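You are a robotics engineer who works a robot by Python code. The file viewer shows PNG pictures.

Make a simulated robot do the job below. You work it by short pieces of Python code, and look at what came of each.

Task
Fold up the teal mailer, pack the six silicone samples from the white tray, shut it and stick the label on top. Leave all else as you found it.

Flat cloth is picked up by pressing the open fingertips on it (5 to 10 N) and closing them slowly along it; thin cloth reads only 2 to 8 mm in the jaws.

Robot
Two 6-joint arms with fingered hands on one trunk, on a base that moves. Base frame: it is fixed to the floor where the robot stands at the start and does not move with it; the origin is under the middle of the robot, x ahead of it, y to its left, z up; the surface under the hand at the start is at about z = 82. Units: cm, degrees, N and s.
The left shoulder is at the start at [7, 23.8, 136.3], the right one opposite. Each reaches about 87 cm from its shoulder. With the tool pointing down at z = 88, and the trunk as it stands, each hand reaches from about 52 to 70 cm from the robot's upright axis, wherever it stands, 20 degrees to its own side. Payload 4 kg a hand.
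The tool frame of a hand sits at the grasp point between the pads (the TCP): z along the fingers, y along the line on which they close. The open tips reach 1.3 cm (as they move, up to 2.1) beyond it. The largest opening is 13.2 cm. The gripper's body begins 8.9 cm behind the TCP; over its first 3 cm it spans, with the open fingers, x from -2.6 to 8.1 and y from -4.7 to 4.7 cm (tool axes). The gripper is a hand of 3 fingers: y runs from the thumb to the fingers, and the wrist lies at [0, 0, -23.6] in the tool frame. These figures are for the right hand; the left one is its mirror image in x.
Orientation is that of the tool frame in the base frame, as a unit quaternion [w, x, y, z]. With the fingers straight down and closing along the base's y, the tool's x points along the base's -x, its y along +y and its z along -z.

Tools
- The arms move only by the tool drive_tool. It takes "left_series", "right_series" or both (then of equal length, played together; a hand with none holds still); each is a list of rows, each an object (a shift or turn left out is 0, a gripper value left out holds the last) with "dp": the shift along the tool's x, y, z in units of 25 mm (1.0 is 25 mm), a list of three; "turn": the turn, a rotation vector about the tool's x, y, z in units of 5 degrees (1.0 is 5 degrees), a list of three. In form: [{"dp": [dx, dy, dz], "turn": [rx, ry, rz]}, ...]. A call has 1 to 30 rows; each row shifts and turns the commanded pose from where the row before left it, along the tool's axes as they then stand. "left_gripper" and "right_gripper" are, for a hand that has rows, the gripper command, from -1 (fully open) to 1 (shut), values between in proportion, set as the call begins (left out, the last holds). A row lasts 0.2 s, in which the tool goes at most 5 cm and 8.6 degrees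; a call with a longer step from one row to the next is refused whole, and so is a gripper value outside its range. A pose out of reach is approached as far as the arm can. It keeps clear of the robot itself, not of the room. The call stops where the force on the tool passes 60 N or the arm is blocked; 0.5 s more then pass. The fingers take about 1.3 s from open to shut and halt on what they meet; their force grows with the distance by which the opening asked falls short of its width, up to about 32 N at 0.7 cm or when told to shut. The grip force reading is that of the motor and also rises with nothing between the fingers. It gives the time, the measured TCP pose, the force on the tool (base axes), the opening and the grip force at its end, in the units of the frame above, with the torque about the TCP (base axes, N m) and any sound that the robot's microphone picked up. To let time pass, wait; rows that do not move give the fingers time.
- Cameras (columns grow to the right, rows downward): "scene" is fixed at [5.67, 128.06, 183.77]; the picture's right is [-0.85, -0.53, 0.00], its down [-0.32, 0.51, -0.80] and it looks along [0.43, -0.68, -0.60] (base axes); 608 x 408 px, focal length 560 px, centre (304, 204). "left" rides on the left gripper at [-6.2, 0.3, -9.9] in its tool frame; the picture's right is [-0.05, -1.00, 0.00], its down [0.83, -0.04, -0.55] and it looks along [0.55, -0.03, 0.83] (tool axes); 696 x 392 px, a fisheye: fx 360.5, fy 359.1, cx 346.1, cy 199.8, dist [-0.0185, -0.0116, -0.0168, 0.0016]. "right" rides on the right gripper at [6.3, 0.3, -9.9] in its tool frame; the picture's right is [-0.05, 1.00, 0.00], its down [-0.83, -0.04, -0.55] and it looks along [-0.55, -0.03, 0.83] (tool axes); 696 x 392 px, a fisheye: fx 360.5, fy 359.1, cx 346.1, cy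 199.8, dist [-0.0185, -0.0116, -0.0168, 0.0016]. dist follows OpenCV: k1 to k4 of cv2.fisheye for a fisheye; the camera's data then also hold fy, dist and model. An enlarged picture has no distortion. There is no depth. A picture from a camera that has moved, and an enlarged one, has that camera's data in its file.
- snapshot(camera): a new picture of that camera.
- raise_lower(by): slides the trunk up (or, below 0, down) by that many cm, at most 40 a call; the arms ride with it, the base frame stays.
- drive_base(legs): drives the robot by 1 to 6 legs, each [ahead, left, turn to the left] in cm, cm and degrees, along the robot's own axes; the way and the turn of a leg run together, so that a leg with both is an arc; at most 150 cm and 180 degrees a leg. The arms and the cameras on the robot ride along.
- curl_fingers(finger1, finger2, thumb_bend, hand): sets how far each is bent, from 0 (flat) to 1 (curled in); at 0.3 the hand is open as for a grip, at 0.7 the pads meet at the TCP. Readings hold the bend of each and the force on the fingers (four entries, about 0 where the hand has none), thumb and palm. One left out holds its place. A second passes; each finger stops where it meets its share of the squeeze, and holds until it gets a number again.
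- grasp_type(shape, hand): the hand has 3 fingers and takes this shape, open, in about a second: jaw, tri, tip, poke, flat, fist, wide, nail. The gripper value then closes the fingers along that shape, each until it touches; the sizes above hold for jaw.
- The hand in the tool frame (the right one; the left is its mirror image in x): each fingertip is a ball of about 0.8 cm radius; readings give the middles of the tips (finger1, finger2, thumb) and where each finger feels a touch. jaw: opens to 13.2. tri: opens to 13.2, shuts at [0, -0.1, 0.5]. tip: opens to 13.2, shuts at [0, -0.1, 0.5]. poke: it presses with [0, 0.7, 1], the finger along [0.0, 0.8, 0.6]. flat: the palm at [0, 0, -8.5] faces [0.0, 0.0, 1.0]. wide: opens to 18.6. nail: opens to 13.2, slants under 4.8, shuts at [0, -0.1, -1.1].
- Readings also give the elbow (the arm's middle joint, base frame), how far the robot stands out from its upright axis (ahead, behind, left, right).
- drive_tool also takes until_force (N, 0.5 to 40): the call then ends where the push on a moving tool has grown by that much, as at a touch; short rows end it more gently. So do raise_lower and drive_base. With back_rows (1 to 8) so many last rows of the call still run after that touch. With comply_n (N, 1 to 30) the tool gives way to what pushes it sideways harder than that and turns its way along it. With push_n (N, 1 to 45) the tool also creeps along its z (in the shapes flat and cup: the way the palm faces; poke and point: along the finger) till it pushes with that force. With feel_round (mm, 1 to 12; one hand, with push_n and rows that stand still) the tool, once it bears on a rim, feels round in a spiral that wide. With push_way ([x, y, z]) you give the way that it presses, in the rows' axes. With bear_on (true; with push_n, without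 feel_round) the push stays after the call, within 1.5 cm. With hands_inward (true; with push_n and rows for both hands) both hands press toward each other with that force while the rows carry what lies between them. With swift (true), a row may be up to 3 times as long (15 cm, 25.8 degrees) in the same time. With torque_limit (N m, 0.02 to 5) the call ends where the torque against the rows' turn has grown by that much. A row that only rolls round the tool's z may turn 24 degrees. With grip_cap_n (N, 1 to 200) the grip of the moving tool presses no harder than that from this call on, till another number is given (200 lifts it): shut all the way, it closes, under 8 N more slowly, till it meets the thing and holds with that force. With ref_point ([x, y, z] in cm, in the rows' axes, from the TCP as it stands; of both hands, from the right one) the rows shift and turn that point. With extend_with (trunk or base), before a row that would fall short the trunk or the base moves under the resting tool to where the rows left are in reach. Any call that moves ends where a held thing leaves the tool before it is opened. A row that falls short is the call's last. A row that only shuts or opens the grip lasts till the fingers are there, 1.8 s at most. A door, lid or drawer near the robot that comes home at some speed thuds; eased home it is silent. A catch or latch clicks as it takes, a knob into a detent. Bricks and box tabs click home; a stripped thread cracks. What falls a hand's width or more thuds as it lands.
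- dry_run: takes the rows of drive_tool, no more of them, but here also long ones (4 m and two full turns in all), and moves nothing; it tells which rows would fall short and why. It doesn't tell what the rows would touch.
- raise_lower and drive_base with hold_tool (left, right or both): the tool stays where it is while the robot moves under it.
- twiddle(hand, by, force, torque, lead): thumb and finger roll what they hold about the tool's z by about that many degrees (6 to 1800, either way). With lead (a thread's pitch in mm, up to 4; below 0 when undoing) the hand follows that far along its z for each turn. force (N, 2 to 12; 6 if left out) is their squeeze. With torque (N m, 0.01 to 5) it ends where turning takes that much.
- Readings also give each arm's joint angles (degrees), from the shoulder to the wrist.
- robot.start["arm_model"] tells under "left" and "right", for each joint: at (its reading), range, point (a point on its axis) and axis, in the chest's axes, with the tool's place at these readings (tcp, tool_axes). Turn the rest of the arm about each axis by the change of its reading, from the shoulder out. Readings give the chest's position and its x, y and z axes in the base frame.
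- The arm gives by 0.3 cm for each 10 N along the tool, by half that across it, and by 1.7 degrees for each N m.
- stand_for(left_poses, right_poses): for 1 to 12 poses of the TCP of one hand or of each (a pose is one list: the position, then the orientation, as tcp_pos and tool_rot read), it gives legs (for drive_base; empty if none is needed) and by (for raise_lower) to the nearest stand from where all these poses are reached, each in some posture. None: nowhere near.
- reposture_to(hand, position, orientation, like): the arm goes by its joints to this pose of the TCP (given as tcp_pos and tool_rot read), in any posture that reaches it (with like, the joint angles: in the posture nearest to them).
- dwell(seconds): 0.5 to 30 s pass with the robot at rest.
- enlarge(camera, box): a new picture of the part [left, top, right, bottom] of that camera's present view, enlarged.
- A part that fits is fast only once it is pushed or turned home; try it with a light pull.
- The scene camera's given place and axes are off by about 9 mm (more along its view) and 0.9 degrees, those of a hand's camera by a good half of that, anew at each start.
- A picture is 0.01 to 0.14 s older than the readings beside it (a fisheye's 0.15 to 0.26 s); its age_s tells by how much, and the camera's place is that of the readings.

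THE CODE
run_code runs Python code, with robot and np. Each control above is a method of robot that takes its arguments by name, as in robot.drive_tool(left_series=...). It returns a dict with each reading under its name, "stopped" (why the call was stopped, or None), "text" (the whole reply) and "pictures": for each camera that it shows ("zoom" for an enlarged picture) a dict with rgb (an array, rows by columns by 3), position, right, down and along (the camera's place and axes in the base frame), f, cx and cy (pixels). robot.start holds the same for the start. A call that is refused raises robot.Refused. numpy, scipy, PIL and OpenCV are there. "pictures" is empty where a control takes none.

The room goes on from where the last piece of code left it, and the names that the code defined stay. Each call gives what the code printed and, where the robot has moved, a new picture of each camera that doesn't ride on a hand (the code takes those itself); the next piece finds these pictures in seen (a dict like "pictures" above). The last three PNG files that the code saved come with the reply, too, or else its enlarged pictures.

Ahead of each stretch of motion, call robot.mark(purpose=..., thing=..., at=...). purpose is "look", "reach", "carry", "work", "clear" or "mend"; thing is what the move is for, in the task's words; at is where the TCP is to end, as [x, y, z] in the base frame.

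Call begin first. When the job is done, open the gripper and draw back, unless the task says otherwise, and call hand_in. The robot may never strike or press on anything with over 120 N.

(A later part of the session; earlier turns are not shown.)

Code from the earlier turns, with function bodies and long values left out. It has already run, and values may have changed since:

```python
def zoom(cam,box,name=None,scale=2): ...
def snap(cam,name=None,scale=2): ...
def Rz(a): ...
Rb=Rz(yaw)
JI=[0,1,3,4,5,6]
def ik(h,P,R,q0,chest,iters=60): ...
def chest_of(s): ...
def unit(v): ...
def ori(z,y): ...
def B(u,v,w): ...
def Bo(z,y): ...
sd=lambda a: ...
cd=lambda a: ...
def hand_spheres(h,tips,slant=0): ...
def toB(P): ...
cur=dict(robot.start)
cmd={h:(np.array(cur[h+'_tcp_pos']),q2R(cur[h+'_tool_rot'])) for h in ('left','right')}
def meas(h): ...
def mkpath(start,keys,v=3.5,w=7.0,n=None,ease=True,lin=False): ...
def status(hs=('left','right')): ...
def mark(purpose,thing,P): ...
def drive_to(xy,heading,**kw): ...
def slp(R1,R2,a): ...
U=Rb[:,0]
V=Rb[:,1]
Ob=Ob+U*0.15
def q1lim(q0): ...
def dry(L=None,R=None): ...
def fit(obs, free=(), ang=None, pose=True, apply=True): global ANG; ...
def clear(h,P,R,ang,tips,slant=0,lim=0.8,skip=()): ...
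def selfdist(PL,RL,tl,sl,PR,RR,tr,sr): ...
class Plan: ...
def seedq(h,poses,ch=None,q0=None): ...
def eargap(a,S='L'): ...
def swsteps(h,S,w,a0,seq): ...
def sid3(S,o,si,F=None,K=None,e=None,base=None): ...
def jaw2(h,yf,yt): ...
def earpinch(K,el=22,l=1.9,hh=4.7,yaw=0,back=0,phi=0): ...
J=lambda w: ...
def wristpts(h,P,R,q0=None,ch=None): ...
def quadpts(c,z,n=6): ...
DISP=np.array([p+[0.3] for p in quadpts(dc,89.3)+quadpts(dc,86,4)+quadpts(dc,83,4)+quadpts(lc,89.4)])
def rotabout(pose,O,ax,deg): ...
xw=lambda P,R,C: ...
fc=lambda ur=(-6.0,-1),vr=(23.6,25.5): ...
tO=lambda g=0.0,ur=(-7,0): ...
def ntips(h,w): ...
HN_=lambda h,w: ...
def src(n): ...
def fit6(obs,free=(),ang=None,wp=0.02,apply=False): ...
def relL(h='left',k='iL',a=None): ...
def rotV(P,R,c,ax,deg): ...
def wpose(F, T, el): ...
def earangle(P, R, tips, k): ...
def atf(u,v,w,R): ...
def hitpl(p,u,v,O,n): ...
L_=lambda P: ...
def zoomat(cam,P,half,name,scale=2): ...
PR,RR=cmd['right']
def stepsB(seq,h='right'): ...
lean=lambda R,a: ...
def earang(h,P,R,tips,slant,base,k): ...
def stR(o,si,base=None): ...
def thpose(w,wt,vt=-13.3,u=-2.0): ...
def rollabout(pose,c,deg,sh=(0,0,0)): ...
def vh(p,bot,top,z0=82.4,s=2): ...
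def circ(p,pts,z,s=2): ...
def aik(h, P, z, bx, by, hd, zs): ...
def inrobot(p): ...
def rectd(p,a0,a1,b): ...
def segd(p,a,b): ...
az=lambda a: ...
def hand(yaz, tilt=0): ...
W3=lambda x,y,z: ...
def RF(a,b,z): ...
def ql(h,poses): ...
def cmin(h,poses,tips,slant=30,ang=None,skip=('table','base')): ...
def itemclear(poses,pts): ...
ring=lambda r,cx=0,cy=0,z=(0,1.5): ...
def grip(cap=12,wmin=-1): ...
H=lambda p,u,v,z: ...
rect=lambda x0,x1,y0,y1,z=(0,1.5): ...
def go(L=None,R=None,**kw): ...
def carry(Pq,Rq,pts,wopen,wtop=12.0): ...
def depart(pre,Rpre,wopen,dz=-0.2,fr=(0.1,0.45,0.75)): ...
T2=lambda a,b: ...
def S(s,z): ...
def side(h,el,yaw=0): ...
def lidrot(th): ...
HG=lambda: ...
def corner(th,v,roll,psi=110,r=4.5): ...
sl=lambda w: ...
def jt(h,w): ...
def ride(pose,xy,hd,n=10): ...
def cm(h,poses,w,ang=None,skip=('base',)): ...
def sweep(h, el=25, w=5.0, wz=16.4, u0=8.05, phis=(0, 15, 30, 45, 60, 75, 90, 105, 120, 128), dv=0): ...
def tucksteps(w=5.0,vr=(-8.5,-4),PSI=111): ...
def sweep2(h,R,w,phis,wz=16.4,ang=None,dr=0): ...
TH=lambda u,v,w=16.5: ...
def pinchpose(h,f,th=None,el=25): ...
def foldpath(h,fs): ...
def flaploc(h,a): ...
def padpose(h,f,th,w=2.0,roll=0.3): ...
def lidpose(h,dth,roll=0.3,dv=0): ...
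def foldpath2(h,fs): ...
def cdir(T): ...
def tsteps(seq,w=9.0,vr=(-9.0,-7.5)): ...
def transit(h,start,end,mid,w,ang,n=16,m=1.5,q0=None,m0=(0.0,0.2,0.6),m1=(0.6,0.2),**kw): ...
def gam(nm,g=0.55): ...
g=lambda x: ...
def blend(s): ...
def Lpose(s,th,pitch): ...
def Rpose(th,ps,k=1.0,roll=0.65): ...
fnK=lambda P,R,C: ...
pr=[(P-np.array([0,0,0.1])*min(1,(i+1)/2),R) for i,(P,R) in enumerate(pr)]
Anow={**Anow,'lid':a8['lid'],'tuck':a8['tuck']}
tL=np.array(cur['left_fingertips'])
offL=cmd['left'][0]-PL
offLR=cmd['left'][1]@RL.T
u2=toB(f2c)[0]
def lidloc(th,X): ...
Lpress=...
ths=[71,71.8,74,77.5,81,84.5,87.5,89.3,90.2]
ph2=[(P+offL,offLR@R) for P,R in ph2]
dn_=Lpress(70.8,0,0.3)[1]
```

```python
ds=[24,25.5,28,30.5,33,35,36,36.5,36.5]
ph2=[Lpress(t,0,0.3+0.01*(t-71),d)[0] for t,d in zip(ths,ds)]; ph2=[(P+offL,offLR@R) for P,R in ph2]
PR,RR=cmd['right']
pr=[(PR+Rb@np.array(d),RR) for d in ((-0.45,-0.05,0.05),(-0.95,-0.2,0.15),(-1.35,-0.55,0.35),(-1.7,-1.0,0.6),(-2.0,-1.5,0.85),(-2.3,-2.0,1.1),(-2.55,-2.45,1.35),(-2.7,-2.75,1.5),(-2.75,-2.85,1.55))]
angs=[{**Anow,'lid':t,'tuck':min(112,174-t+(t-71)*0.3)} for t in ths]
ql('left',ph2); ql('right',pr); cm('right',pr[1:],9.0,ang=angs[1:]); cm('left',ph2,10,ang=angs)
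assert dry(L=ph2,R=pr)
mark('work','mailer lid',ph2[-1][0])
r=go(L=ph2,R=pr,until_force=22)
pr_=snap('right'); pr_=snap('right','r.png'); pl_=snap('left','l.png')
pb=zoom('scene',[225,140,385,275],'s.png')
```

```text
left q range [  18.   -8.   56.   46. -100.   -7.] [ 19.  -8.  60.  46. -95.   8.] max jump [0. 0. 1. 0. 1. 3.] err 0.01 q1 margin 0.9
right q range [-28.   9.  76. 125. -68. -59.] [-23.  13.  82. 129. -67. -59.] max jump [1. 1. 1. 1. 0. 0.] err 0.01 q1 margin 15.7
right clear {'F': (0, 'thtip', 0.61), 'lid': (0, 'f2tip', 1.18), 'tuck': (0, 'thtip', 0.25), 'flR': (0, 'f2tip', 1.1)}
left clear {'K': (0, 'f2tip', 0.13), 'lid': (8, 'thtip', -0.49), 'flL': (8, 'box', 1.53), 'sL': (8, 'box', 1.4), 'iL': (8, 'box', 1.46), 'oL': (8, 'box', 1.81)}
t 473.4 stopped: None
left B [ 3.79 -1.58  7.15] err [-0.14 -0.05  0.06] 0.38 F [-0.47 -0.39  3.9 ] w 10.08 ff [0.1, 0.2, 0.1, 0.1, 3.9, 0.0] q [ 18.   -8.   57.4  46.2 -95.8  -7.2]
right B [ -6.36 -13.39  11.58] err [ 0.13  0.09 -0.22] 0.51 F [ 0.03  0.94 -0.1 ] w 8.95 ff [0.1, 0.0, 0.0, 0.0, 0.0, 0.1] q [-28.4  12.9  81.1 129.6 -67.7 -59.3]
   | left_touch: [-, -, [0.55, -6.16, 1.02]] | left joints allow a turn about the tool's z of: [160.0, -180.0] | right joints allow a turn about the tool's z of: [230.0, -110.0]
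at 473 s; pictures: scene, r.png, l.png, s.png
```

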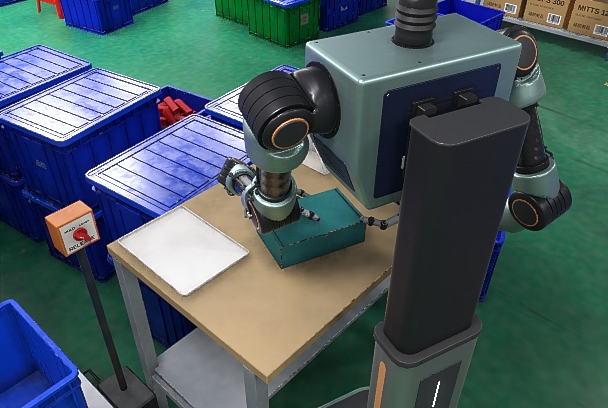

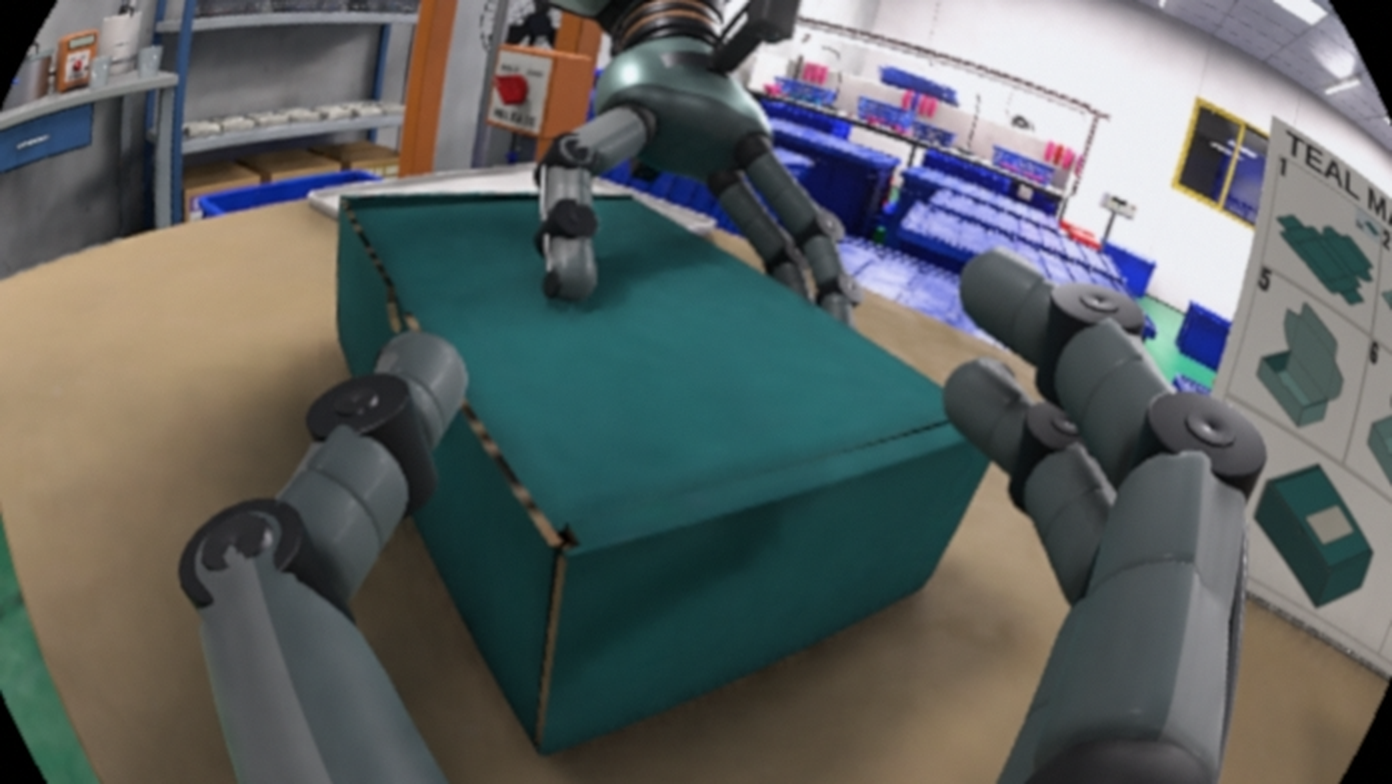

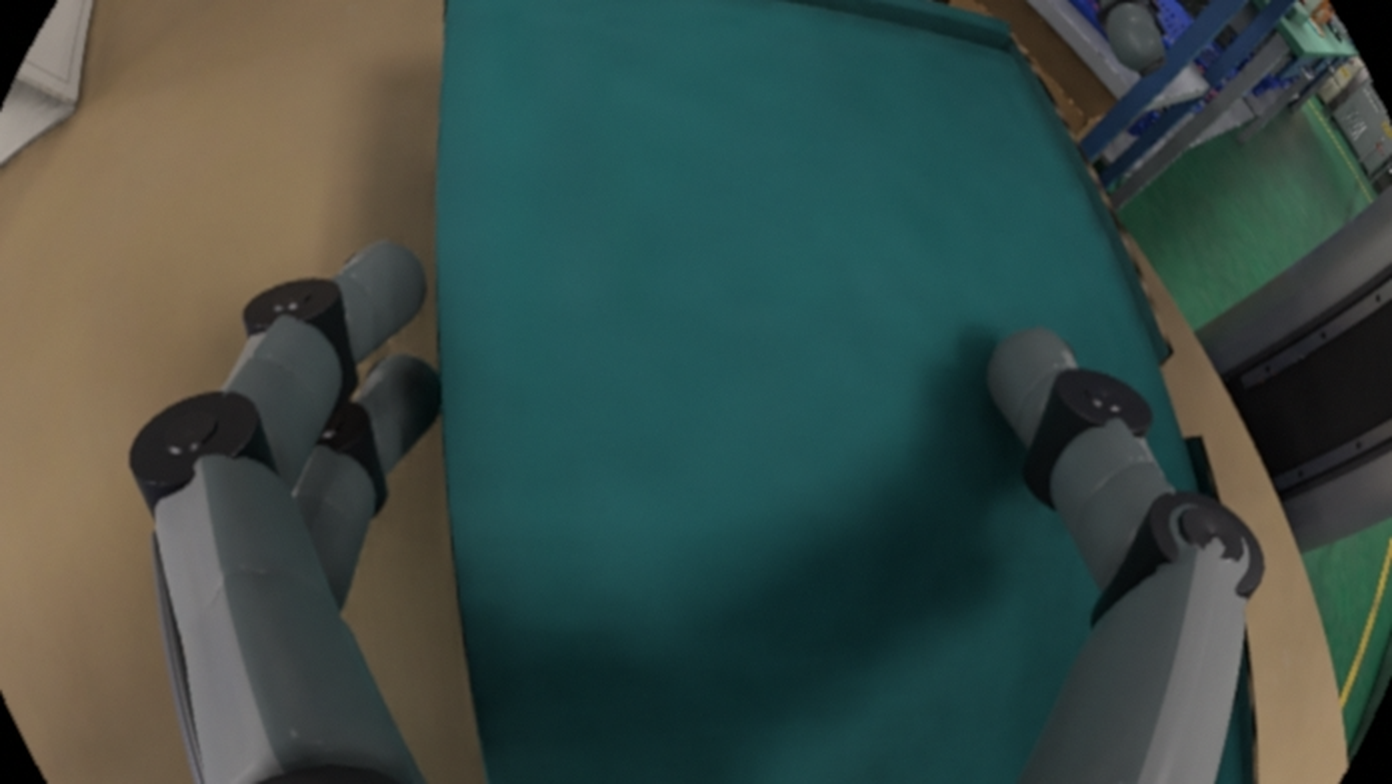

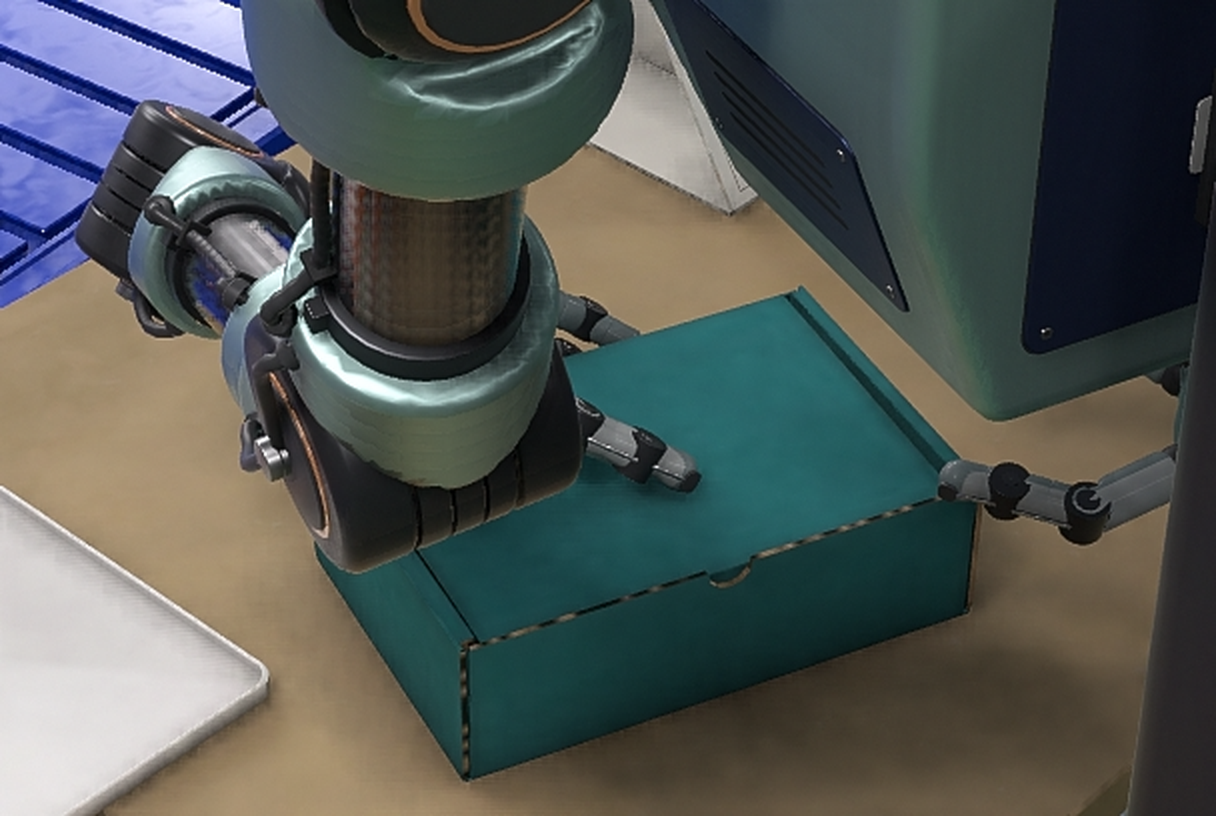

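```python
obs9=[(pr_,562,548,2,'oR',-8.2,-20.05,-0.1),(pr_,541,753,2,'base',-8.2,-12.55,-0.1),(pr_,924,588,2,'base',8.2,-12.55,-0.1),(pr_,342,198,2,'F',-15.5,12.25,0),
(pb,968,610,2,'base',-8.2,-12.45,-0.1),(pb,466,779,2,'base',-8.2,12.45,-0.1),(pb,729,584,2,'F',-14.5,0,0),(pb,466,644,2,'F',-15.5,12.25,0),(pb,316,558,2,'base',8.2,12.45,-0.1),(pb,801,287,2,'oR',8.2,-20.05,-0.1)]
a8=fit(obs9,(),ang={**Anow,'lid':90,'tuck':90},apply=True); Anow={**Anow,'lid':90,'tuck':90}
P,R=meas('left'); print('L thumb',toB(P+R@np.array(cur['left_fingertips'][2])))
aL=unit([11.4,-2.33,0]); bL=np.array([-aL[1],aL[0],0]); N0=np.array([48.15,-24.18,89.55]); up=np.array([0,0,1.])
def pickpose(g,tau,bo,ins=1.2):
    h=aL*cd(g)+bL*sd(g); z=h*cd(tau)-up*sd(tau); R=ori(z,up); return N0+ins*aL+bo*bL-0.45*z,R
def placepose(g,al,bo,vc=-2.0,ins=1.2,ufar=5.7,wfar=7.65):
    a=U*cd(al)-up*sd(al); n=U*sd(al)+up*cd(al); z=a*cd(g)+V*sd(g); R=ori(z,n)
    return B(ufar,vc+bo,wfar)-(11.6-ins)*a-0.45*z,R
x0,y0,h0=cur['robot x, y, heading']
print('pick from the present stand: margin by gamma,tau,trunk')
for g in (0,10,20,30,40):
    for tau in (0,20):
        P,R=pickpose(g,tau,-1.0)
        print(g,tau,[round(float(aik('right',P,R[:,2],np.array([x0]),np.array([y0]),np.array([h0]),np.array([zs]))[0][0])) for zs in (142,137,132,127,122)])
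gx,gy,gh,gz=np.meshgrid(np.arange(5,42,2.),np.arange(20,72,2.),np.arange(-60,25,4.),np.arange(124,149,4.),indexing='ij'); gx,gy,gh,gz=[x.ravel() for x in (gx,gy,gh,gz)]
def baseok(x,y,h):
    ok=np.ones(len(x),bool); c,s=np.cos(np.radians(h)),np.sin(np.radians(h))
    for px,py in [(53,66),(53,70),(58,70),(40,-34)]+[(57+(t+37)*0.157,t) for t in np.arange(-35,66,5.)]:
        a=c*(px-x)+s*(py-y); b=-s*(px-x)+c*(py-y); ok&=np.hypot(np.maximum(np.abs(a)-24,0),np.maximum(np.abs(b)-22,0))>3
    return ok&(x<40.9+0.158*y-10)
okb=baseok(gx,gy,gh)
mL=np.max([aik('left',B(4.3,-0.5,8.5)+5.5*(Rb@np.array([sd(ps),cd(ps),0])),Rb@np.array([cd(ps)*cd(t),-sd(ps)*cd(t),-sd(t)]),gx,gy,gh,gz)[0] for ps in (60,75,90) for t in (22,30,40)],0)
for g in (0,10,20,30,40,50):
    P,R=placepose(g,20,-1.5); mR=aik('right',P,R[:,2],gx,gy,gh,gz)[0]; m=np.where(okb,np.minimum(mL,mR),-99); i=m.argmax()
    d=np.hypot(gx-x0,gy-y0)+0.5*abs(gh-h0)+0.7*abs(gz-142); j=np.where(m>3,d,999).argmin()
    Pp,Rp=pickpose(g,15,-1.5); mP=aik('right',Pp,Rp[:,2],gx,gy,gh,gz)[0]; k=np.where(okb,np.min([mL,mR,mP],0),-99).argmax()
    print(g,'best',(gx[i],gy[i],gh[i],gz[i]),round(m[i],1),'nearest',(gx[j],gy[j],gh[j],gz[j]),round(m[j],1),'all from one stand',(gx[k],gy[k],gh[k],gz[k]),round(min(mL[k],mR[k],mP[k]),1))
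```

```text
dpose [-0.02 -0.02  0.1 ] {} res [0.17 0.08 0.09 0.14 0.24 0.17 0.15 0.11 0.1  0.18]
L thumb [-2.06 -0.73  8.14]
pick from the present stand: margin by gamma,tau,trunk
0 0 [-30, -11, 23, 13, 2]
0 20 [18, 18, 8, -4, -16]
10 0 [-43, -25, 2, 16, 6]
10 20 [-14, 20, 10, 1, -9]
20 0 [-57, -40, -24, 1, 11]
20 20 [-28, -12, 14, 6, -3]
30 0 [-72, -55, -39, -24, -11]
30 20 [-43, -27, -13, 11, 4]
40 0 [-86, -69, -54, -40, -28]
40 20 [-57, -42, -29, -17, 6]
0 best (np.float64(21.0), np.float64(70.0), np.float64(-24.0), np.float64(124.0)) -13.1 nearest (np.float64(5.0), np.float64(20.0), np.float64(-60.0), np.float64(124.0)) -166.0 all from one stand (np.float64(19.0), np.float64(60.0), np.float64(-8.0), np.float64(128.0)) -25.1
10 best (np.float64(19.0), np.float64(70.0), np.float64(-28.0), np.float64(124.0)) -3.8 nearest (np.float64(5.0), np.float64(20.0), np.float64(-60.0), np.float64(124.0)) -146.5 all from one stand (np.float64(17.0), np.float64(58.0), np.float64(-8.0), np.float64(124.0)) -19.3
20 best (np.float64(19.0), np.float64(70.0), np.float64(-32.0), np.float64(128.0)) 3.8 nearest (np.float64(19.0), np.float64(70.0), np.float64(-32.0), np.float64(128.0)) 3.8 all from one stand (np.float64(23.0), np.float64(54.0), np.float64(-8.0), np.float64(124.0)) -17.1
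30 best (np.float64(19.0), np.float64(70.0), np.float64(-36.0), np.float64(128.0)) 8.8 nearest (np.float64(19.0), np.float64(64.0), np.float64(-28.0), np.float64(132.0)) 4.1 all from one stand (np.float64(17.0), np.float64(46.0), np.float64(0.0), np.float64(128.0)) -15.6
40 best (np.float64(17.0), np.float64(68.0), np.float64(-36.0), np.float64(128.0)) 14.5 nearest (np.float64(29.0), np.float64(48.0), np.float64(-20.0), np.float64(148.0)) 3.6 all from one stand (np.float64(15.0), np.float64(44.0), np.float64(0.0), np.float64(124.0)) -11.7
50 best (np.float64(17.0), np.float64(70.0), np.float64(-40.0), np.float64(128.0)) 19.5 nearest (np.float64(35.0), np.float64(46.0), np.float64(-28.0), np.float64(140.0)) 6.3 all from one stand (np.float64(21.0), np.float64(40.0), np.float64(0.0), np.float64(124.0)) -8.3
at 473 s; pictures: none, as the robot has not moved
```

```python
ch0=chest_of(cur)
def chat(zs): return (np.array([ch0[0][0],ch0[0][1],zs]),ch0[1])
one=lambda h,P,z,zs: [float(v[0]) for v in aik(h,P,z,np.array([x0]),np.array([y0]),np.array([h0]),np.array([float(zs)]))]
for zs in (128,125,122,119,116):
    best=max([(one('left',B(4.3,-0.5,8.5)+5.5*(Rb@np.array([sd(ps),cd(ps),0])),Rb@np.array([cd(ps)*cd(t),-sd(ps)*cd(t),-sd(t)]),zs)[0],ps,t) for ps in (60,75,90) for t in (22,30,40)])
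    print('trunk',zs,'L',np.round(best,1))
    for g in (35,40,45,50):
        P,R=placepose(g,20,-1.0,ins=1.5); s='   g %d place %s'%(g,np.round(one('right',P,R[:,2],zs)))
        for tau in (15,25,32):
            P,R=pickpose(g,tau,-1.0,1.5); s+=' | t%d %s'%(tau,np.round(one('right',P-3*unit(R[:,2]*[1,1,0]),R[:,2],zs))[[0,3,4]])
        print(s)
```

```text
trunk 128 L [ 6.5 90.  22. ]
   g 35 place [-56. -53. -35. 134.  57.] | t15 [-23.  12. 106.] | t25 [-11.  12.  99.] | t32 [10. 35. 89.]
   g 40 place [-36. -49. -25. 134.  56.] | t15 [-32.  12. 112.] | t25 [-20.  12. 105.] | t32 [-11.  12. 100.]
   g 45 place [-18. -45. -16. 132.  56.] | t15 [-41.  12. 118.] | t25 [-28.  12. 110.] | t32 [-19.  12. 105.]
   g 50 place [ -4. -42.  -9. 130.  56.] | t15 [-49.  12. 123.] | t25 [-36.  12. 116.] | t32 [-27.  12. 110.]
trunk 125 L [ 6. 90. 22.]
   g 35 place [-76. -56. -45. 140.  66.] | t15 [-16.  12. 105.] | t25 [ 9. 31. 94.] | t32 [ 6. 43. 86.]
   g 40 place [-48. -50. -31. 139.  63.] | t15 [-25.  12. 111.] | t25 [-14.  12. 105.] | t32 [ 8. 30. 97.]
   g 45 place [-26. -46. -20. 138.  61.] | t15 [-34.  12. 117.] | t25 [-22.  12. 111.] | t32 [-14.  12. 105.]
   g 50 place [ -8. -42. -11. 136.  60.] | t15 [-42.  12. 123.] | t25 [-30.  12. 116.] | t32 [-22.  12. 111.]
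trunk 122 L [ 5.5 90.  22. ]
   g 35 place [-97. -57. -56. 144.  75.] | t15 [ -9.  13. 105.] | t25 [ 5. 41. 90.] | t32 [ 2. 49. 83.]
   g 40 place [-63. -51. -39. 144.  70.] | t15 [-19.  12. 111.] | t25 [  1.  23. 103.] | t32 [ 6. 39. 95.]
   g 45 place [-36. -46. -25. 143.  67.] | t15 [-28.  12. 117.] | t25 [-17.  12. 111.] | t32 [ -1.  21. 105.]
   g 50 place [-13. -42. -14. 141.  64.] | t15 [-36.  12. 123.] | t25 [-25.  12. 117.] | t32 [-17.  12. 112.]
trunk 119 L [ 5.3 90.  22. ]
   g 35 place [-97. -54. -56. 144.  75.] | t15 [ 7. 33. 97.] | t25 [ 2. 47. 87.] | t32 [-1. 54. 81.]
   g 40 place [-63. -48. -39. 144.  71.] | t15 [-13.  12. 111.] | t25 [  6.  34. 100.] | t32 [ 3. 45. 93.]
   g 45 place [-38. -43. -26. 144.  69.] | t15 [-22.  12. 117.] | t25 [-12.  12. 111.] | t32 [  7.  32. 104.]
   g 50 place [-16. -40. -15. 144.  67.] | t15 [-31.  12. 124.] | t25 [-20.  12. 117.] | t32 [-13.  12. 113.]
trunk 116 L [ 5.1 90.  22. ]
   g 35 place [-97. -50. -56. 144.  75.] | t15 [ 3. 41. 94.] | t25 [-1. 52. 84.] | t32 [-4. 58. 78.]
   g 40 place [-63. -44. -39. 144.  72.] | t15 [  1.  23. 108.] | t25 [ 3. 41. 97.] | t32 [ 0. 49. 92.]
   g 45 place [-38. -39. -26. 144.  70.] | t15 [-17.  12. 117.] | t25 [  2.  24. 110.] | t32 [  5.  38. 104.]
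   g 50 place [-16. -36. -15. 144.  69.] | t15 [-26.  12. 124.] | t25 [-16.  12. 118.] | t32 [ -2.  20. 113.]
at 473 s; pictures: none, as the robot has not moved
```

```python
gx,gy,gh,gz=np.meshgrid(np.arange(9,42,1.5),np.arange(10,66,1.5),np.arange(-52,30,3.),[130.,136.,142.],indexing='ij'); gx,gy,gh,gz=[x.ravel() for x in (gx,gy,gh,gz)]
okb=baseok(gx,gy,gh)
mL=np.max([aik('left',B(4.3,-0.5,8.5)+5.5*(Rb@np.array([sd(ps),cd(ps),0])),Rb@np.array([cd(ps)*cd(t),-sd(ps)*cd(t),-sd(t)]),gx,gy,gh,gz)[0] for ps in (30,45,60,75,90) for t in (18,25,35)],0)
d0_=np.hypot(gx-x0,gy-y0)+0.45*abs(gh-h0)
for g,al in ((35,20),(40,20),(45,20),(50,22),(60,26),(70,30),(80,32),(90,35)):
    P,R=placepose(g,al,-1.0,ins=1.5); mR=aik('right',P,R[:,2],gx,gy,gh,gz)[0]
    mP=np.max([np.minimum(aik('right',pickpose(g,t,-1,1.5)[0],pickpose(g,t,-1,1.5)[1][:,2],gx,gy,gh,gz)[0],aik('right',pickpose(g,t,-1,1.5)[0]-3.5*aL,pickpose(g,t,-1,1.5)[1][:,2],gx,gy,gh,gz)[0]) for t in (10,20)],0)
    k=np.where(okb,np.min([mL,mR,mP],0),-99).argmax(); s='g%d one stand %s m %.1f'%(g,np.round([gx[k],gy[k],gh[k],gz[k]]),min(mL[k],mR[k],mP[k]))
    for zs in (136.,142.):
        IA=np.where(okb&(mP>6)&(gz==zs))[0]; IB=np.where(okb&(np.minimum(mL,mR)>4.5)&(gz==zs))[0]
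        if len(IA) and len(IB):
            IA=IA[np.argsort(d0_[IA])[:1500]]
            D=d0_[IA][:,None]+np.hypot(gx[IA][:,None]-gx[IB],gy[IA][:,None]-gy[IB])+0.45*abs(gh[IA][:,None]-gh[IB]); i,j=np.unravel_index(D.argmin(),D.shape); i,j=IA[i],IB[j]
            s+=' | z%d A %s B %s cost %.0f'%(zs,np.round([gx[i],gy[i],gh[i]]),np.round([gx[j],gy[j],gh[j]]),D.min())
    print(s)
```

```text
g35 one stand [ 14.  43.   2. 130.] m -10.9 | z136 A [ 30.  38. -28.] B [ 18.  61. -28.] cost 35 | z142 A [ 30.  34. -31.] B [ 18.  64. -34.] cost 48
g40 one stand [ 14.  42.   2. 130.] m -9.9 | z136 A [ 30.  37. -28.] B [ 18.  56. -25.] cost 35 | z142 A [ 28.  32. -28.] B [ 18.  58. -28.] cost 43
g45 one stand [ 20.  40.   2. 130.] m -9.2 | z136 A [ 32.  37. -19.] B [ 26.  49. -19.] cost 28 | z142 A [ 34.  31. -28.] B [ 34.  46. -22.] cost 33
g50 one stand [ 10.  37.   2. 130.] m -5.3 | z136 A [ 34.  34. -25.] B [ 34.  46. -25.] cost 26 | z142 A [ 34.  30. -28.] B [ 36.  44. -25.] cost 33
g60 one stand [ 14.  34.   2. 130.] m -0.5 | z136 A [ 34.  32. -19.] B [ 33.  42. -19.] cost 27 | z142 A [ 34.  26. -25.] B [ 36.  42. -25.] cost 36
g70 one stand [ 14.  30.   5. 130.] m 4.0 | z136 A [ 34.  30. -22.] B [ 36.  38. -22.] cost 29 | z142 A [ 34.  24. -25.] B [ 36.  37. -19.] cost 41
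g80 one stand [ 12.  26.   5. 130.] m 5.9 | z136 A [ 34.  26. -13.] B [ 34.  32. -10.] cost 34 | z142 A [ 33.  22. -19.] B [ 34.  34. -16.] cost 42
g90 one stand [ 20.  22.  11. 136.] m 7.4 | z136 A [34. 25. -4.] B [34. 30. -4.] cost 37 | z142 A [ 33.  20. -10.] B [33. 28. -4.] cost 44
at 473 s; pictures: none, as the robot has not moved
```

```python
def chst(x,y,h,z=141.95): return (np.array([x,y,z]),Rz(h))
SA=(31.5,29.0,-28.6); G=50
for SB in [(35,45,-25),(34,45,-25),(33,46,-25),(32,46,-22),(34,44,-22),(31,47,-25),(28,49,-25)]:
    P,R=placepose(G,21,-1.0,ins=1.5); q,e,m=ik('right',P,R,[-20,0,0,100,60,-50,-100],chst(*SB),100)
    s='%s R %s e%.2f m1 %.1f'%(SB,q[JI].round(0),e,q[1]-q1lim(q[0]))
    Rl=Bo((0.0,-cd(27),-sd(27)),(0.94,-0.15,0.3))
    for u,v in ((4.6,-1),(4.6,-4),(-4.6,-4)):
        q,e,m=ik('left',B(u,v,8.3)-Rl@np.array(jt('left',8)[2]),Rl,cur['left_joint angles'],chst(*SB),100); s+=' | L m1 %.1f e%.1f'%(q[1]-q1lim(q[0]),e)
    print(s,q[JI].round(0))
for tau in (10,15,20):
    P,R=pickpose(G,tau,-1.0,1.5)
    for d in (0,5):
        q,e,m=ik('right',P-d*aL,R,[0,40,0,60,120,-90,-100],chst(*SA),100); print(tau,d,q[JI].round(0),round(e,2))
print(cur['right_joint angles'],(Rb.T@meas('right')[1]).T)
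```

```text
(35, 45, -25) R [-36.  -5. 102.  90. -46. -94.] e0.00 m1 2.3 | L m1 1.0 e0.0 | L m1 -2.4 e0.0 | L m1 -6.1 e0.0 [ -2. -13.  82.  50. -89. -29.]
(34, 45, -25) R [-35.  -5. 102.  89. -46. -93.] e0.00 m1 1.5 | L m1 1.9 e0.0 | L m1 -1.4 e0.0 | L m1 -5.2 e0.0 [ -0. -12.  81.  50. -89. -29.]
(33, 46, -25) R [-33.  -4. 101.  89. -46. -91.] e0.00 m1 2.6 | L m1 2.2 e0.0 | L m1 -1.0 e0.0 | L m1 -5.5 e0.0 [  2. -12.  78.  50. -88. -29.]
(32, 46, -22) R [-33.  -3. 101.  91. -43. -92.] e0.00 m1 3.8 | L m1 1.1 e0.0 | L m1 -1.8 e0.0 | L m1 -7.0 e0.0 [  6. -14.  73.  48. -89. -31.]
(34, 44, -22) R [-37.  -6. 103.  92. -44. -95.] e0.00 m1 1.4 | L m1 0.4 e0.0 | L m1 -2.8 e0.0 | L m1 -6.7 e0.0 [  1. -14.  79.  49. -91. -31.]
(31, 47, -25) R [-29.  -4.  99.  87. -46. -89.] e0.01 m1 2.8 | L m1 3.5 e0.0 | L m1 0.6 e0.0 | L m1 -4.5 e0.0 [  7. -12.  73.  51. -87. -29.]
(28, 49, -25) R [-24.  -3.  96.  86. -45. -86.] e0.00 m1 4.1 | L m1 6.5 e0.2 | L m1 3.8 e0.3 | L m1 -2.9 e0.0 [ 14. -11.  63.  52. -85. -31.]
10 0 [  27.   34.    2.  107. -103. -142.] 2.8
10 5 [  21.   36.    4.  109. -106. -144.] 1.87
15 0 [  26.   35.    6.  104.  -99. -140.] 0.62
15 5 [  12.   38.   21.  113.  -99. -136.] 0.01
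20 0 [  12.   37.   31.  110.  -91. -127.] 0.01
20 5 [   1.   40.   39.  117.  -90. -128.] 0.0
[-28.4, 12.9, 0.0, 81.1, 129.6, -67.7, -59.3] [[-0.27  0.08  0.96]
 [ 0.79 -0.56  0.27]
 [ 0.56  0.83  0.09]]
at 473 s; pictures: none, as the robot has not moved
```

```python
SB=(28.5,48.5,-25.0); SA=(31.0,25.5,-28.6); Anow={**Anow,'lid':90}
wS=6.0
def lidcon(u,v,gap=0,g='th',tol=0.15):
    s=23.65-u; return (g,'lid',-1,(s-tol,s+tol),(v-tol,v+tol),gap)
pts=[(4.7,-1.0),(1.5,-0.3),(-2,-0.3),(-4.6,-0.6),(-4.6,-3.3),(-1.5,-3.6),(2,-3.6),(4.7,-3.5)]
fnS=lambda P,R,C:[5*max(0.2-R[2,1],0),5*max(0.4+R[2,2],0)]
st=[dict(ang=Anow,tips=jt('left',wS),slant=sl(wS),m=1.0,con=[lidcon(u,v)],slip=0.0,fn=fnS,md=0.0) for u,v in pts]
Rl=Bo((0.0,-cd(30),-sd(30)),(0.94,-0.15,0.3))
seed=[(B(u,v,8.3)-Rl@np.array(jt('left',wS)[2]),Rl) for u,v in pts]
pS=Plan('left',st,ch=chst(*SB),wrot=0.12).solve(seedq('left',seed,chst(*SB)),100); pS.show()
P,R=placepose(G,21,-1.0,ins=1.5); print(toB(P),clear('right',P,R,Anow,jt('right',0),38,2.0),selfdist(*pS.poses[0],jt('left',wS),sl(wS),P,R,jt('right',0),38))
```

```text
0  P [ 8.5 -1.2 10. ] z [ 0.   -0.87 -0.5 ] y [ 0.95 -0.16  0.28] q [ 34.  -7.  36.  55. -80. -36.] uv [18.8 -0.9] v0.0 {'lid': ('thtip', -0.0)}
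1  P [ 5.1 -0.7  9.9] z [ 0.   -0.88 -0.48] y [ 0.95 -0.15  0.28] q [ 24.  -7.  51.  56. -84. -32.] uv [22.2 -0.5] v0.0 {'lid': ('thtip', 0.0)}
2  P [ 1.5 -0.6  9.9] z [-0.   -0.9  -0.44] y [ 0.95 -0.14  0.28] q [ 16.  -6.  60.  58. -86. -31.] uv [25.8 -0.4] v0.1 {'lid': ('thtip', 0.0)}
3  P [-1.1 -0.9  9.8] z [-0.01 -0.92 -0.39] y [ 0.95 -0.13  0.27] q [ 12.  -6.  64.  61. -88. -31.] uv [28.4 -0.8] v0.3 {'lid': ('thtip', 0.0)}
4  P [-0.7 -3.1  9.8] z [-0.03 -0.94 -0.34] y [ 0.96 -0.13  0.26] q [ 15.  -8.  57.  62. -87. -33.] uv [28. -3.] v2.9 {'lid': ('thtip', 0.1)}
5  P [ 2.4 -3.5  9.8] z [-0.02 -0.93 -0.36] y [ 0.96 -0.12  0.26] q [ 21.  -8.  49.  62. -84. -35.] uv [25.  -3.4] v1.2 {'lid': ('thtip', 0.1)}
6  P [ 5.5 -3.5  9.8] z [ 0.01 -0.92 -0.4 ] y [ 0.96 -0.1   0.25] q [ 27.  -8.  41.  60. -80. -34.] uv [21.8 -3.5] v0.2 {'lid': ('thtip', 0.0)}
7  P [ 8.2 -3.7  9.8] z [ 0.02 -0.89 -0.45] y [ 0.97 -0.09  0.24] q [ 34.  -9.  33.  59. -76. -35.] uv [19.1 -3.6] v0.0 {'lid': ('thtip', 0.0)}
cost 6.64 viol 4.66 path 21 cm 18 deg
[-4.   -3.34 11.37] {'F': ('thPIP', -0.07), 'lid': ('thPIP', -0.01), 'tuck': ('thPIP', 0.07)} (6.51, 'thDIP', 'f2tip')
at 473 s; pictures: none, as the robot has not moved
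```

```python
def reframe(pose,S_from,S_to):
    Q=Rz(S_to[2]-S_from[2]); return np.array([S_to[0],S_to[1],0])+Q@(pose[0]-[S_from[0],S_from[1],0]),Q@pose[1]
S0=tuple(cur['robot x, y, heading']); TAU=20; wP=3.6
Pk,Rk=pickpose(G,TAU,-1.0,1.5)
preA=(Pk-8.5*aL+np.array([0,0,0.6]),Rk); pre0=reframe(preA,SA,S0); print(pre0[0],toB(pre0[0]))
for p in (preA,(Pk,Rk)):
    q,e,m=ik('right',*p,[0,40,0,60,120,-90,-100],chst(*SA),100); print(q[JI].round(0),round(e,2))
pr=mkpath(cmd['right'],[pre0],v=3.0,w=7.0)
o=ql('right',pr); print(len(pr)); cm('right',pr,[max(9-1.5*i,wP) for i in range(len(pr))],ang=Anow); print(o[-1].round(0))
PL,RL=cmd['left']; hov=(B(5.5,1.8,13.2),slp(RL,pS.poses[0][1],0.85))
pl=mkpath((PL,RL),[(PL+Rb@[0.4,0.6,2.0],slp(RL,hov[1],0.2)),hov],n=7)
ql('left',pl); cm('left',pl[1:],[9,8,7,6,6,6],ang=Anow)
print([round(toB(P+R@np.array(jt('left',w)[1]))[0],2) for (P,R),w in zip(pl,[9.5,8,7,6,6,6,6])],[round(toB(P+R@np.array(jt('left',w)[1]))[2],2) for (P,R),w in zip(pl,[9.5,8,7,6,6,6,6])])
print(dry(L=pl,R=pr))
```

```text
[44.79 -3.24 90.3 ] [ -4.98 -38.34   8.18]
[ -16.   43.   57.  127.  -82. -126.] 0.0
[   1.   36.   48.  115.  -84. -122.] 0.0
right q range [ -28.   15.   58.  126.  -82. -126.] [-15.  43.  81. 131. -68. -61.] max jump [1. 3. 2. 1. 2. 7.] err 0.0 q1 margin 21.9
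13
right clear {'F': (1, 'thtip', 1.98), 'oR': (1, 'thtip', 1.6), 'sR': (1, 'thtip', 1.8)}
[ -15.   43.   58.  126.  -82. -126.    0.   50.]
left q range [  8.  -8.  60.  47. -97. -17.] [ 18.  -3.  82.  56. -93.  -7.] max jump [2. 1. 6. 2. 1. 2.] err 0.01 q1 margin 1.2
left clear {'K': (0, 'f2tip', 0.52), 'lid': (0, 'f2tip', 0.65)}
[np.float64(9.31), np.float64(9.01), np.float64(8.96), np.float64(8.85), np.float64(9.17), np.float64(9.38), np.float64(9.46)] [np.float64(5.82), np.float64(7.62), np.float64(9.29), np.float64(10.72), np.float64(11.89), np.float64(12.53), np.float64(12.75)]
True
at 473 s; pictures: scene
```

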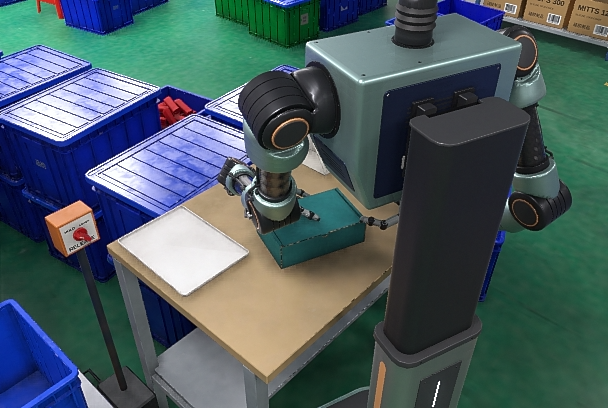

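```python
cm('left',pl,10.0,ang=Anow)
mark('reach','label',pre0[0])
r=go(L=pl,R=pr,rg=1-wP/6.6)
pr_=snap('right'); pr_=snap('right','r.png'); pl_=snap('left','l.png')
pb=zoom('scene',[225,140,385,275],'s.png')
```

```text
left clear {'K': (0, 'f2tip', 0.55), 'lid': (0, 'thtip', 0.19)}
t 476.5 stopped: None
left B [ 5.37  1.73 13.11] err [-0.13 -0.07 -0.09] 0.18 F [-0.3   0.52 -0.5 ] w 10.02 ff [0.0, 0.1, 0.0, 0.1, 0.0, 0.1] q [  6.9  -3.3  82.9  55.6 -93.2 -16.5]
right B [ -4.88 -38.35   8.01] err [ 0.1  -0.02 -0.17] 0.28 F [0.09 0.63 0.3 ] w 3.57 ff [0.0, 0.0, 0.1, 0.1, 0.1, 0.0] q [ -15.2   43.    57.1  126.8  -82.  -126.5]
   | left joints allow a turn about the tool's z of: [150.0, -180.0] | right joints allow a turn about the tool's z of: [290.0, -40.0]
at 476 s; pictures: scene, r.png, l.png, s.png
```

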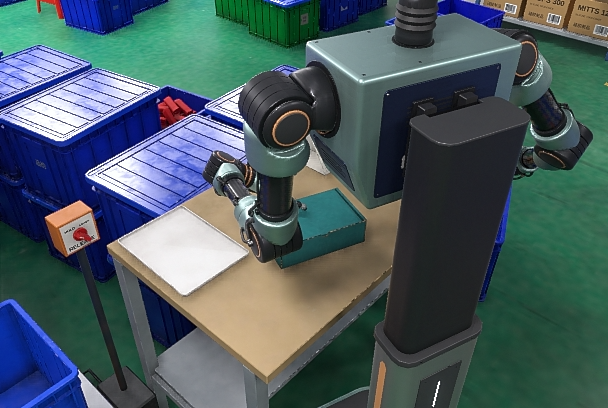

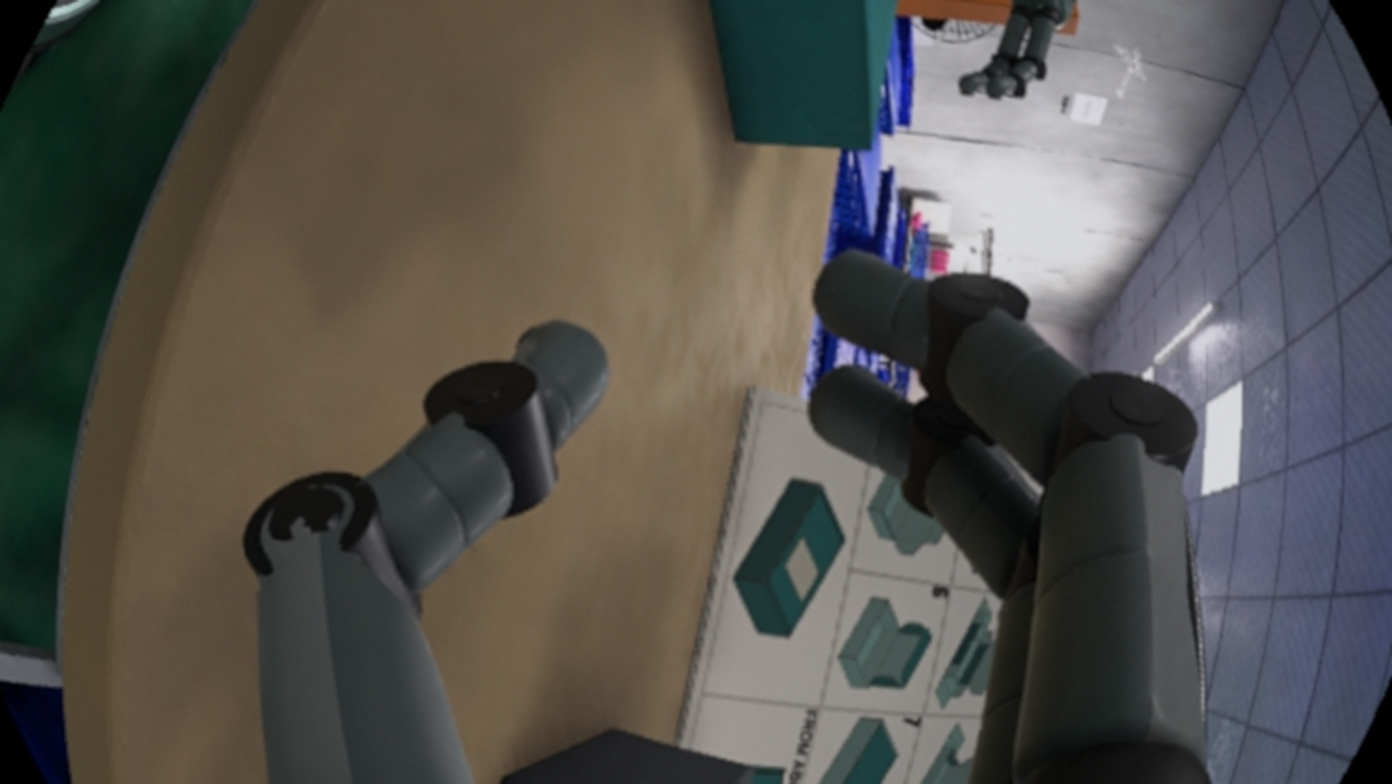

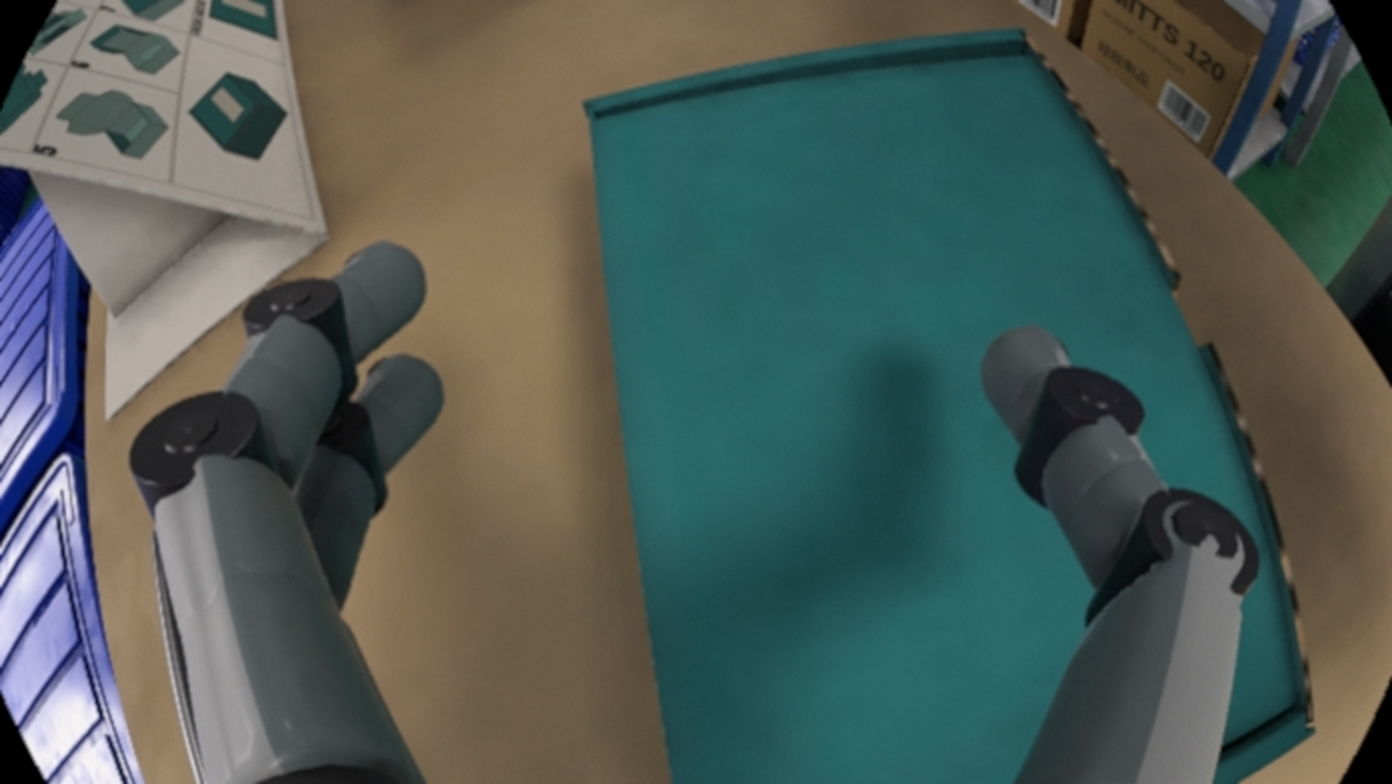

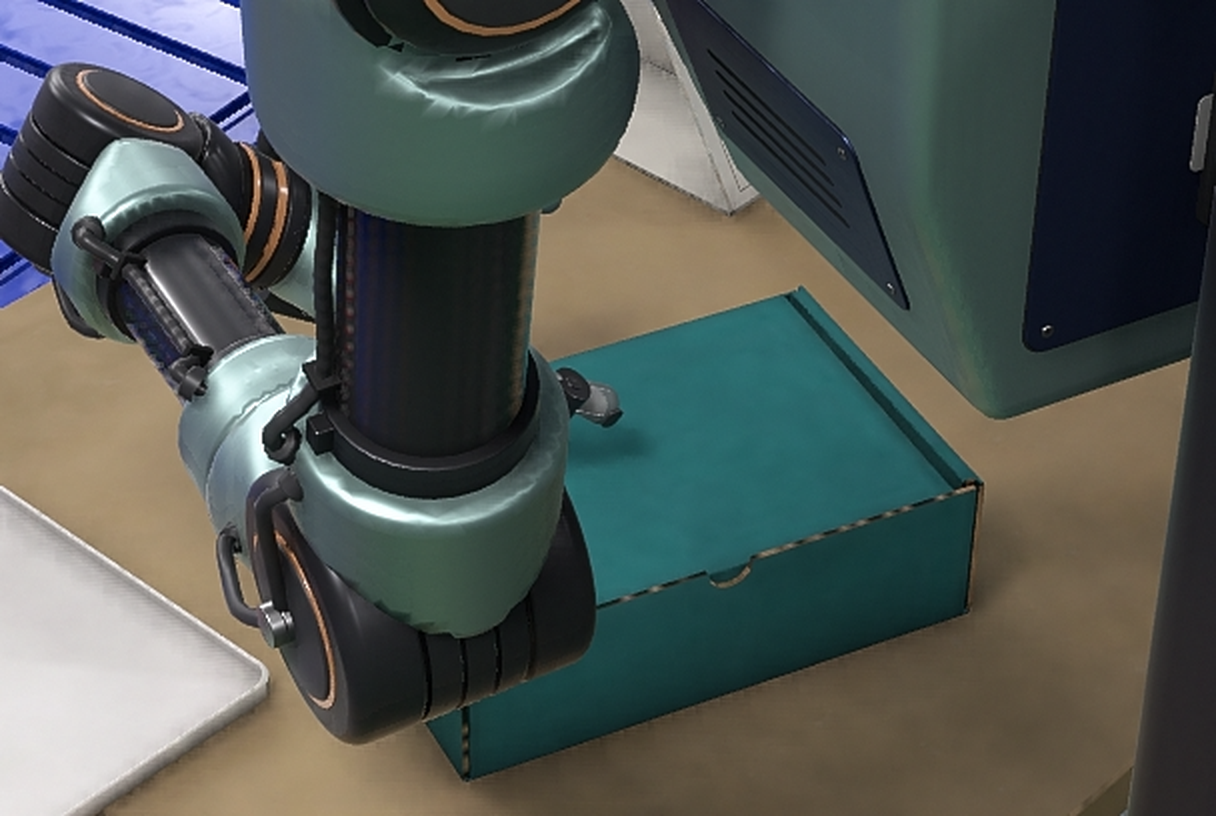

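```python
rr=ride(meas('right'),SA[:2],SA[2]+0.01); S=hand_spheres('right',jt('right',wP),sl(wP))
print('R to dispenser',min((np.linalg.norm((P+S[:,:3]@R.T)[:,None]-DISP[None,:,:3],axis=-1)-S[:,3:4]-0.3).min() for P,R in rr).round(1))
cm('right',rr,wP); cm('left',ride(meas('left'),SA[:2],SA[2]+0.01),10.0)
mark('reach','label',preA[0])
r=drive_to(SA[:2],SA[2]); status()
pr_=snap('right'); pr_=snap('right','r.png'); pl_=snap('left','l.png')
pb=zoom('scene',[385,105,485,185],'s.png')
```

```text
R to dispenser 5.0
right clear {}
left clear {}
leg [  6.41 -20.17] 0.0 -> [31.04, 25.26, -28.8] None
t 478.6 stopped: None
left B [ 12.52 -18.51  13.18] err [0. 0. 0.] 0.0 F [-0.48 -0.17  0.5 ] w 10.02 ff [0.0, 0.0, 0.1, 0.0, 0.1, 0.0] q [  6.9  -3.3  82.9  55.6 -93.2 -16.5]
right B [  2.11 -58.54   7.89] err [0. 0. 0.] 0.0 F [ 0.63 -0.09  0.9 ] w 3.57 ff [0.0, 0.1, 0.0, 0.0, 0.0, 0.0] q [ -15.2   43.    57.2  126.9  -82.  -126.4]
at 479 s; pictures: scene, r.png, l.png, s.png
```

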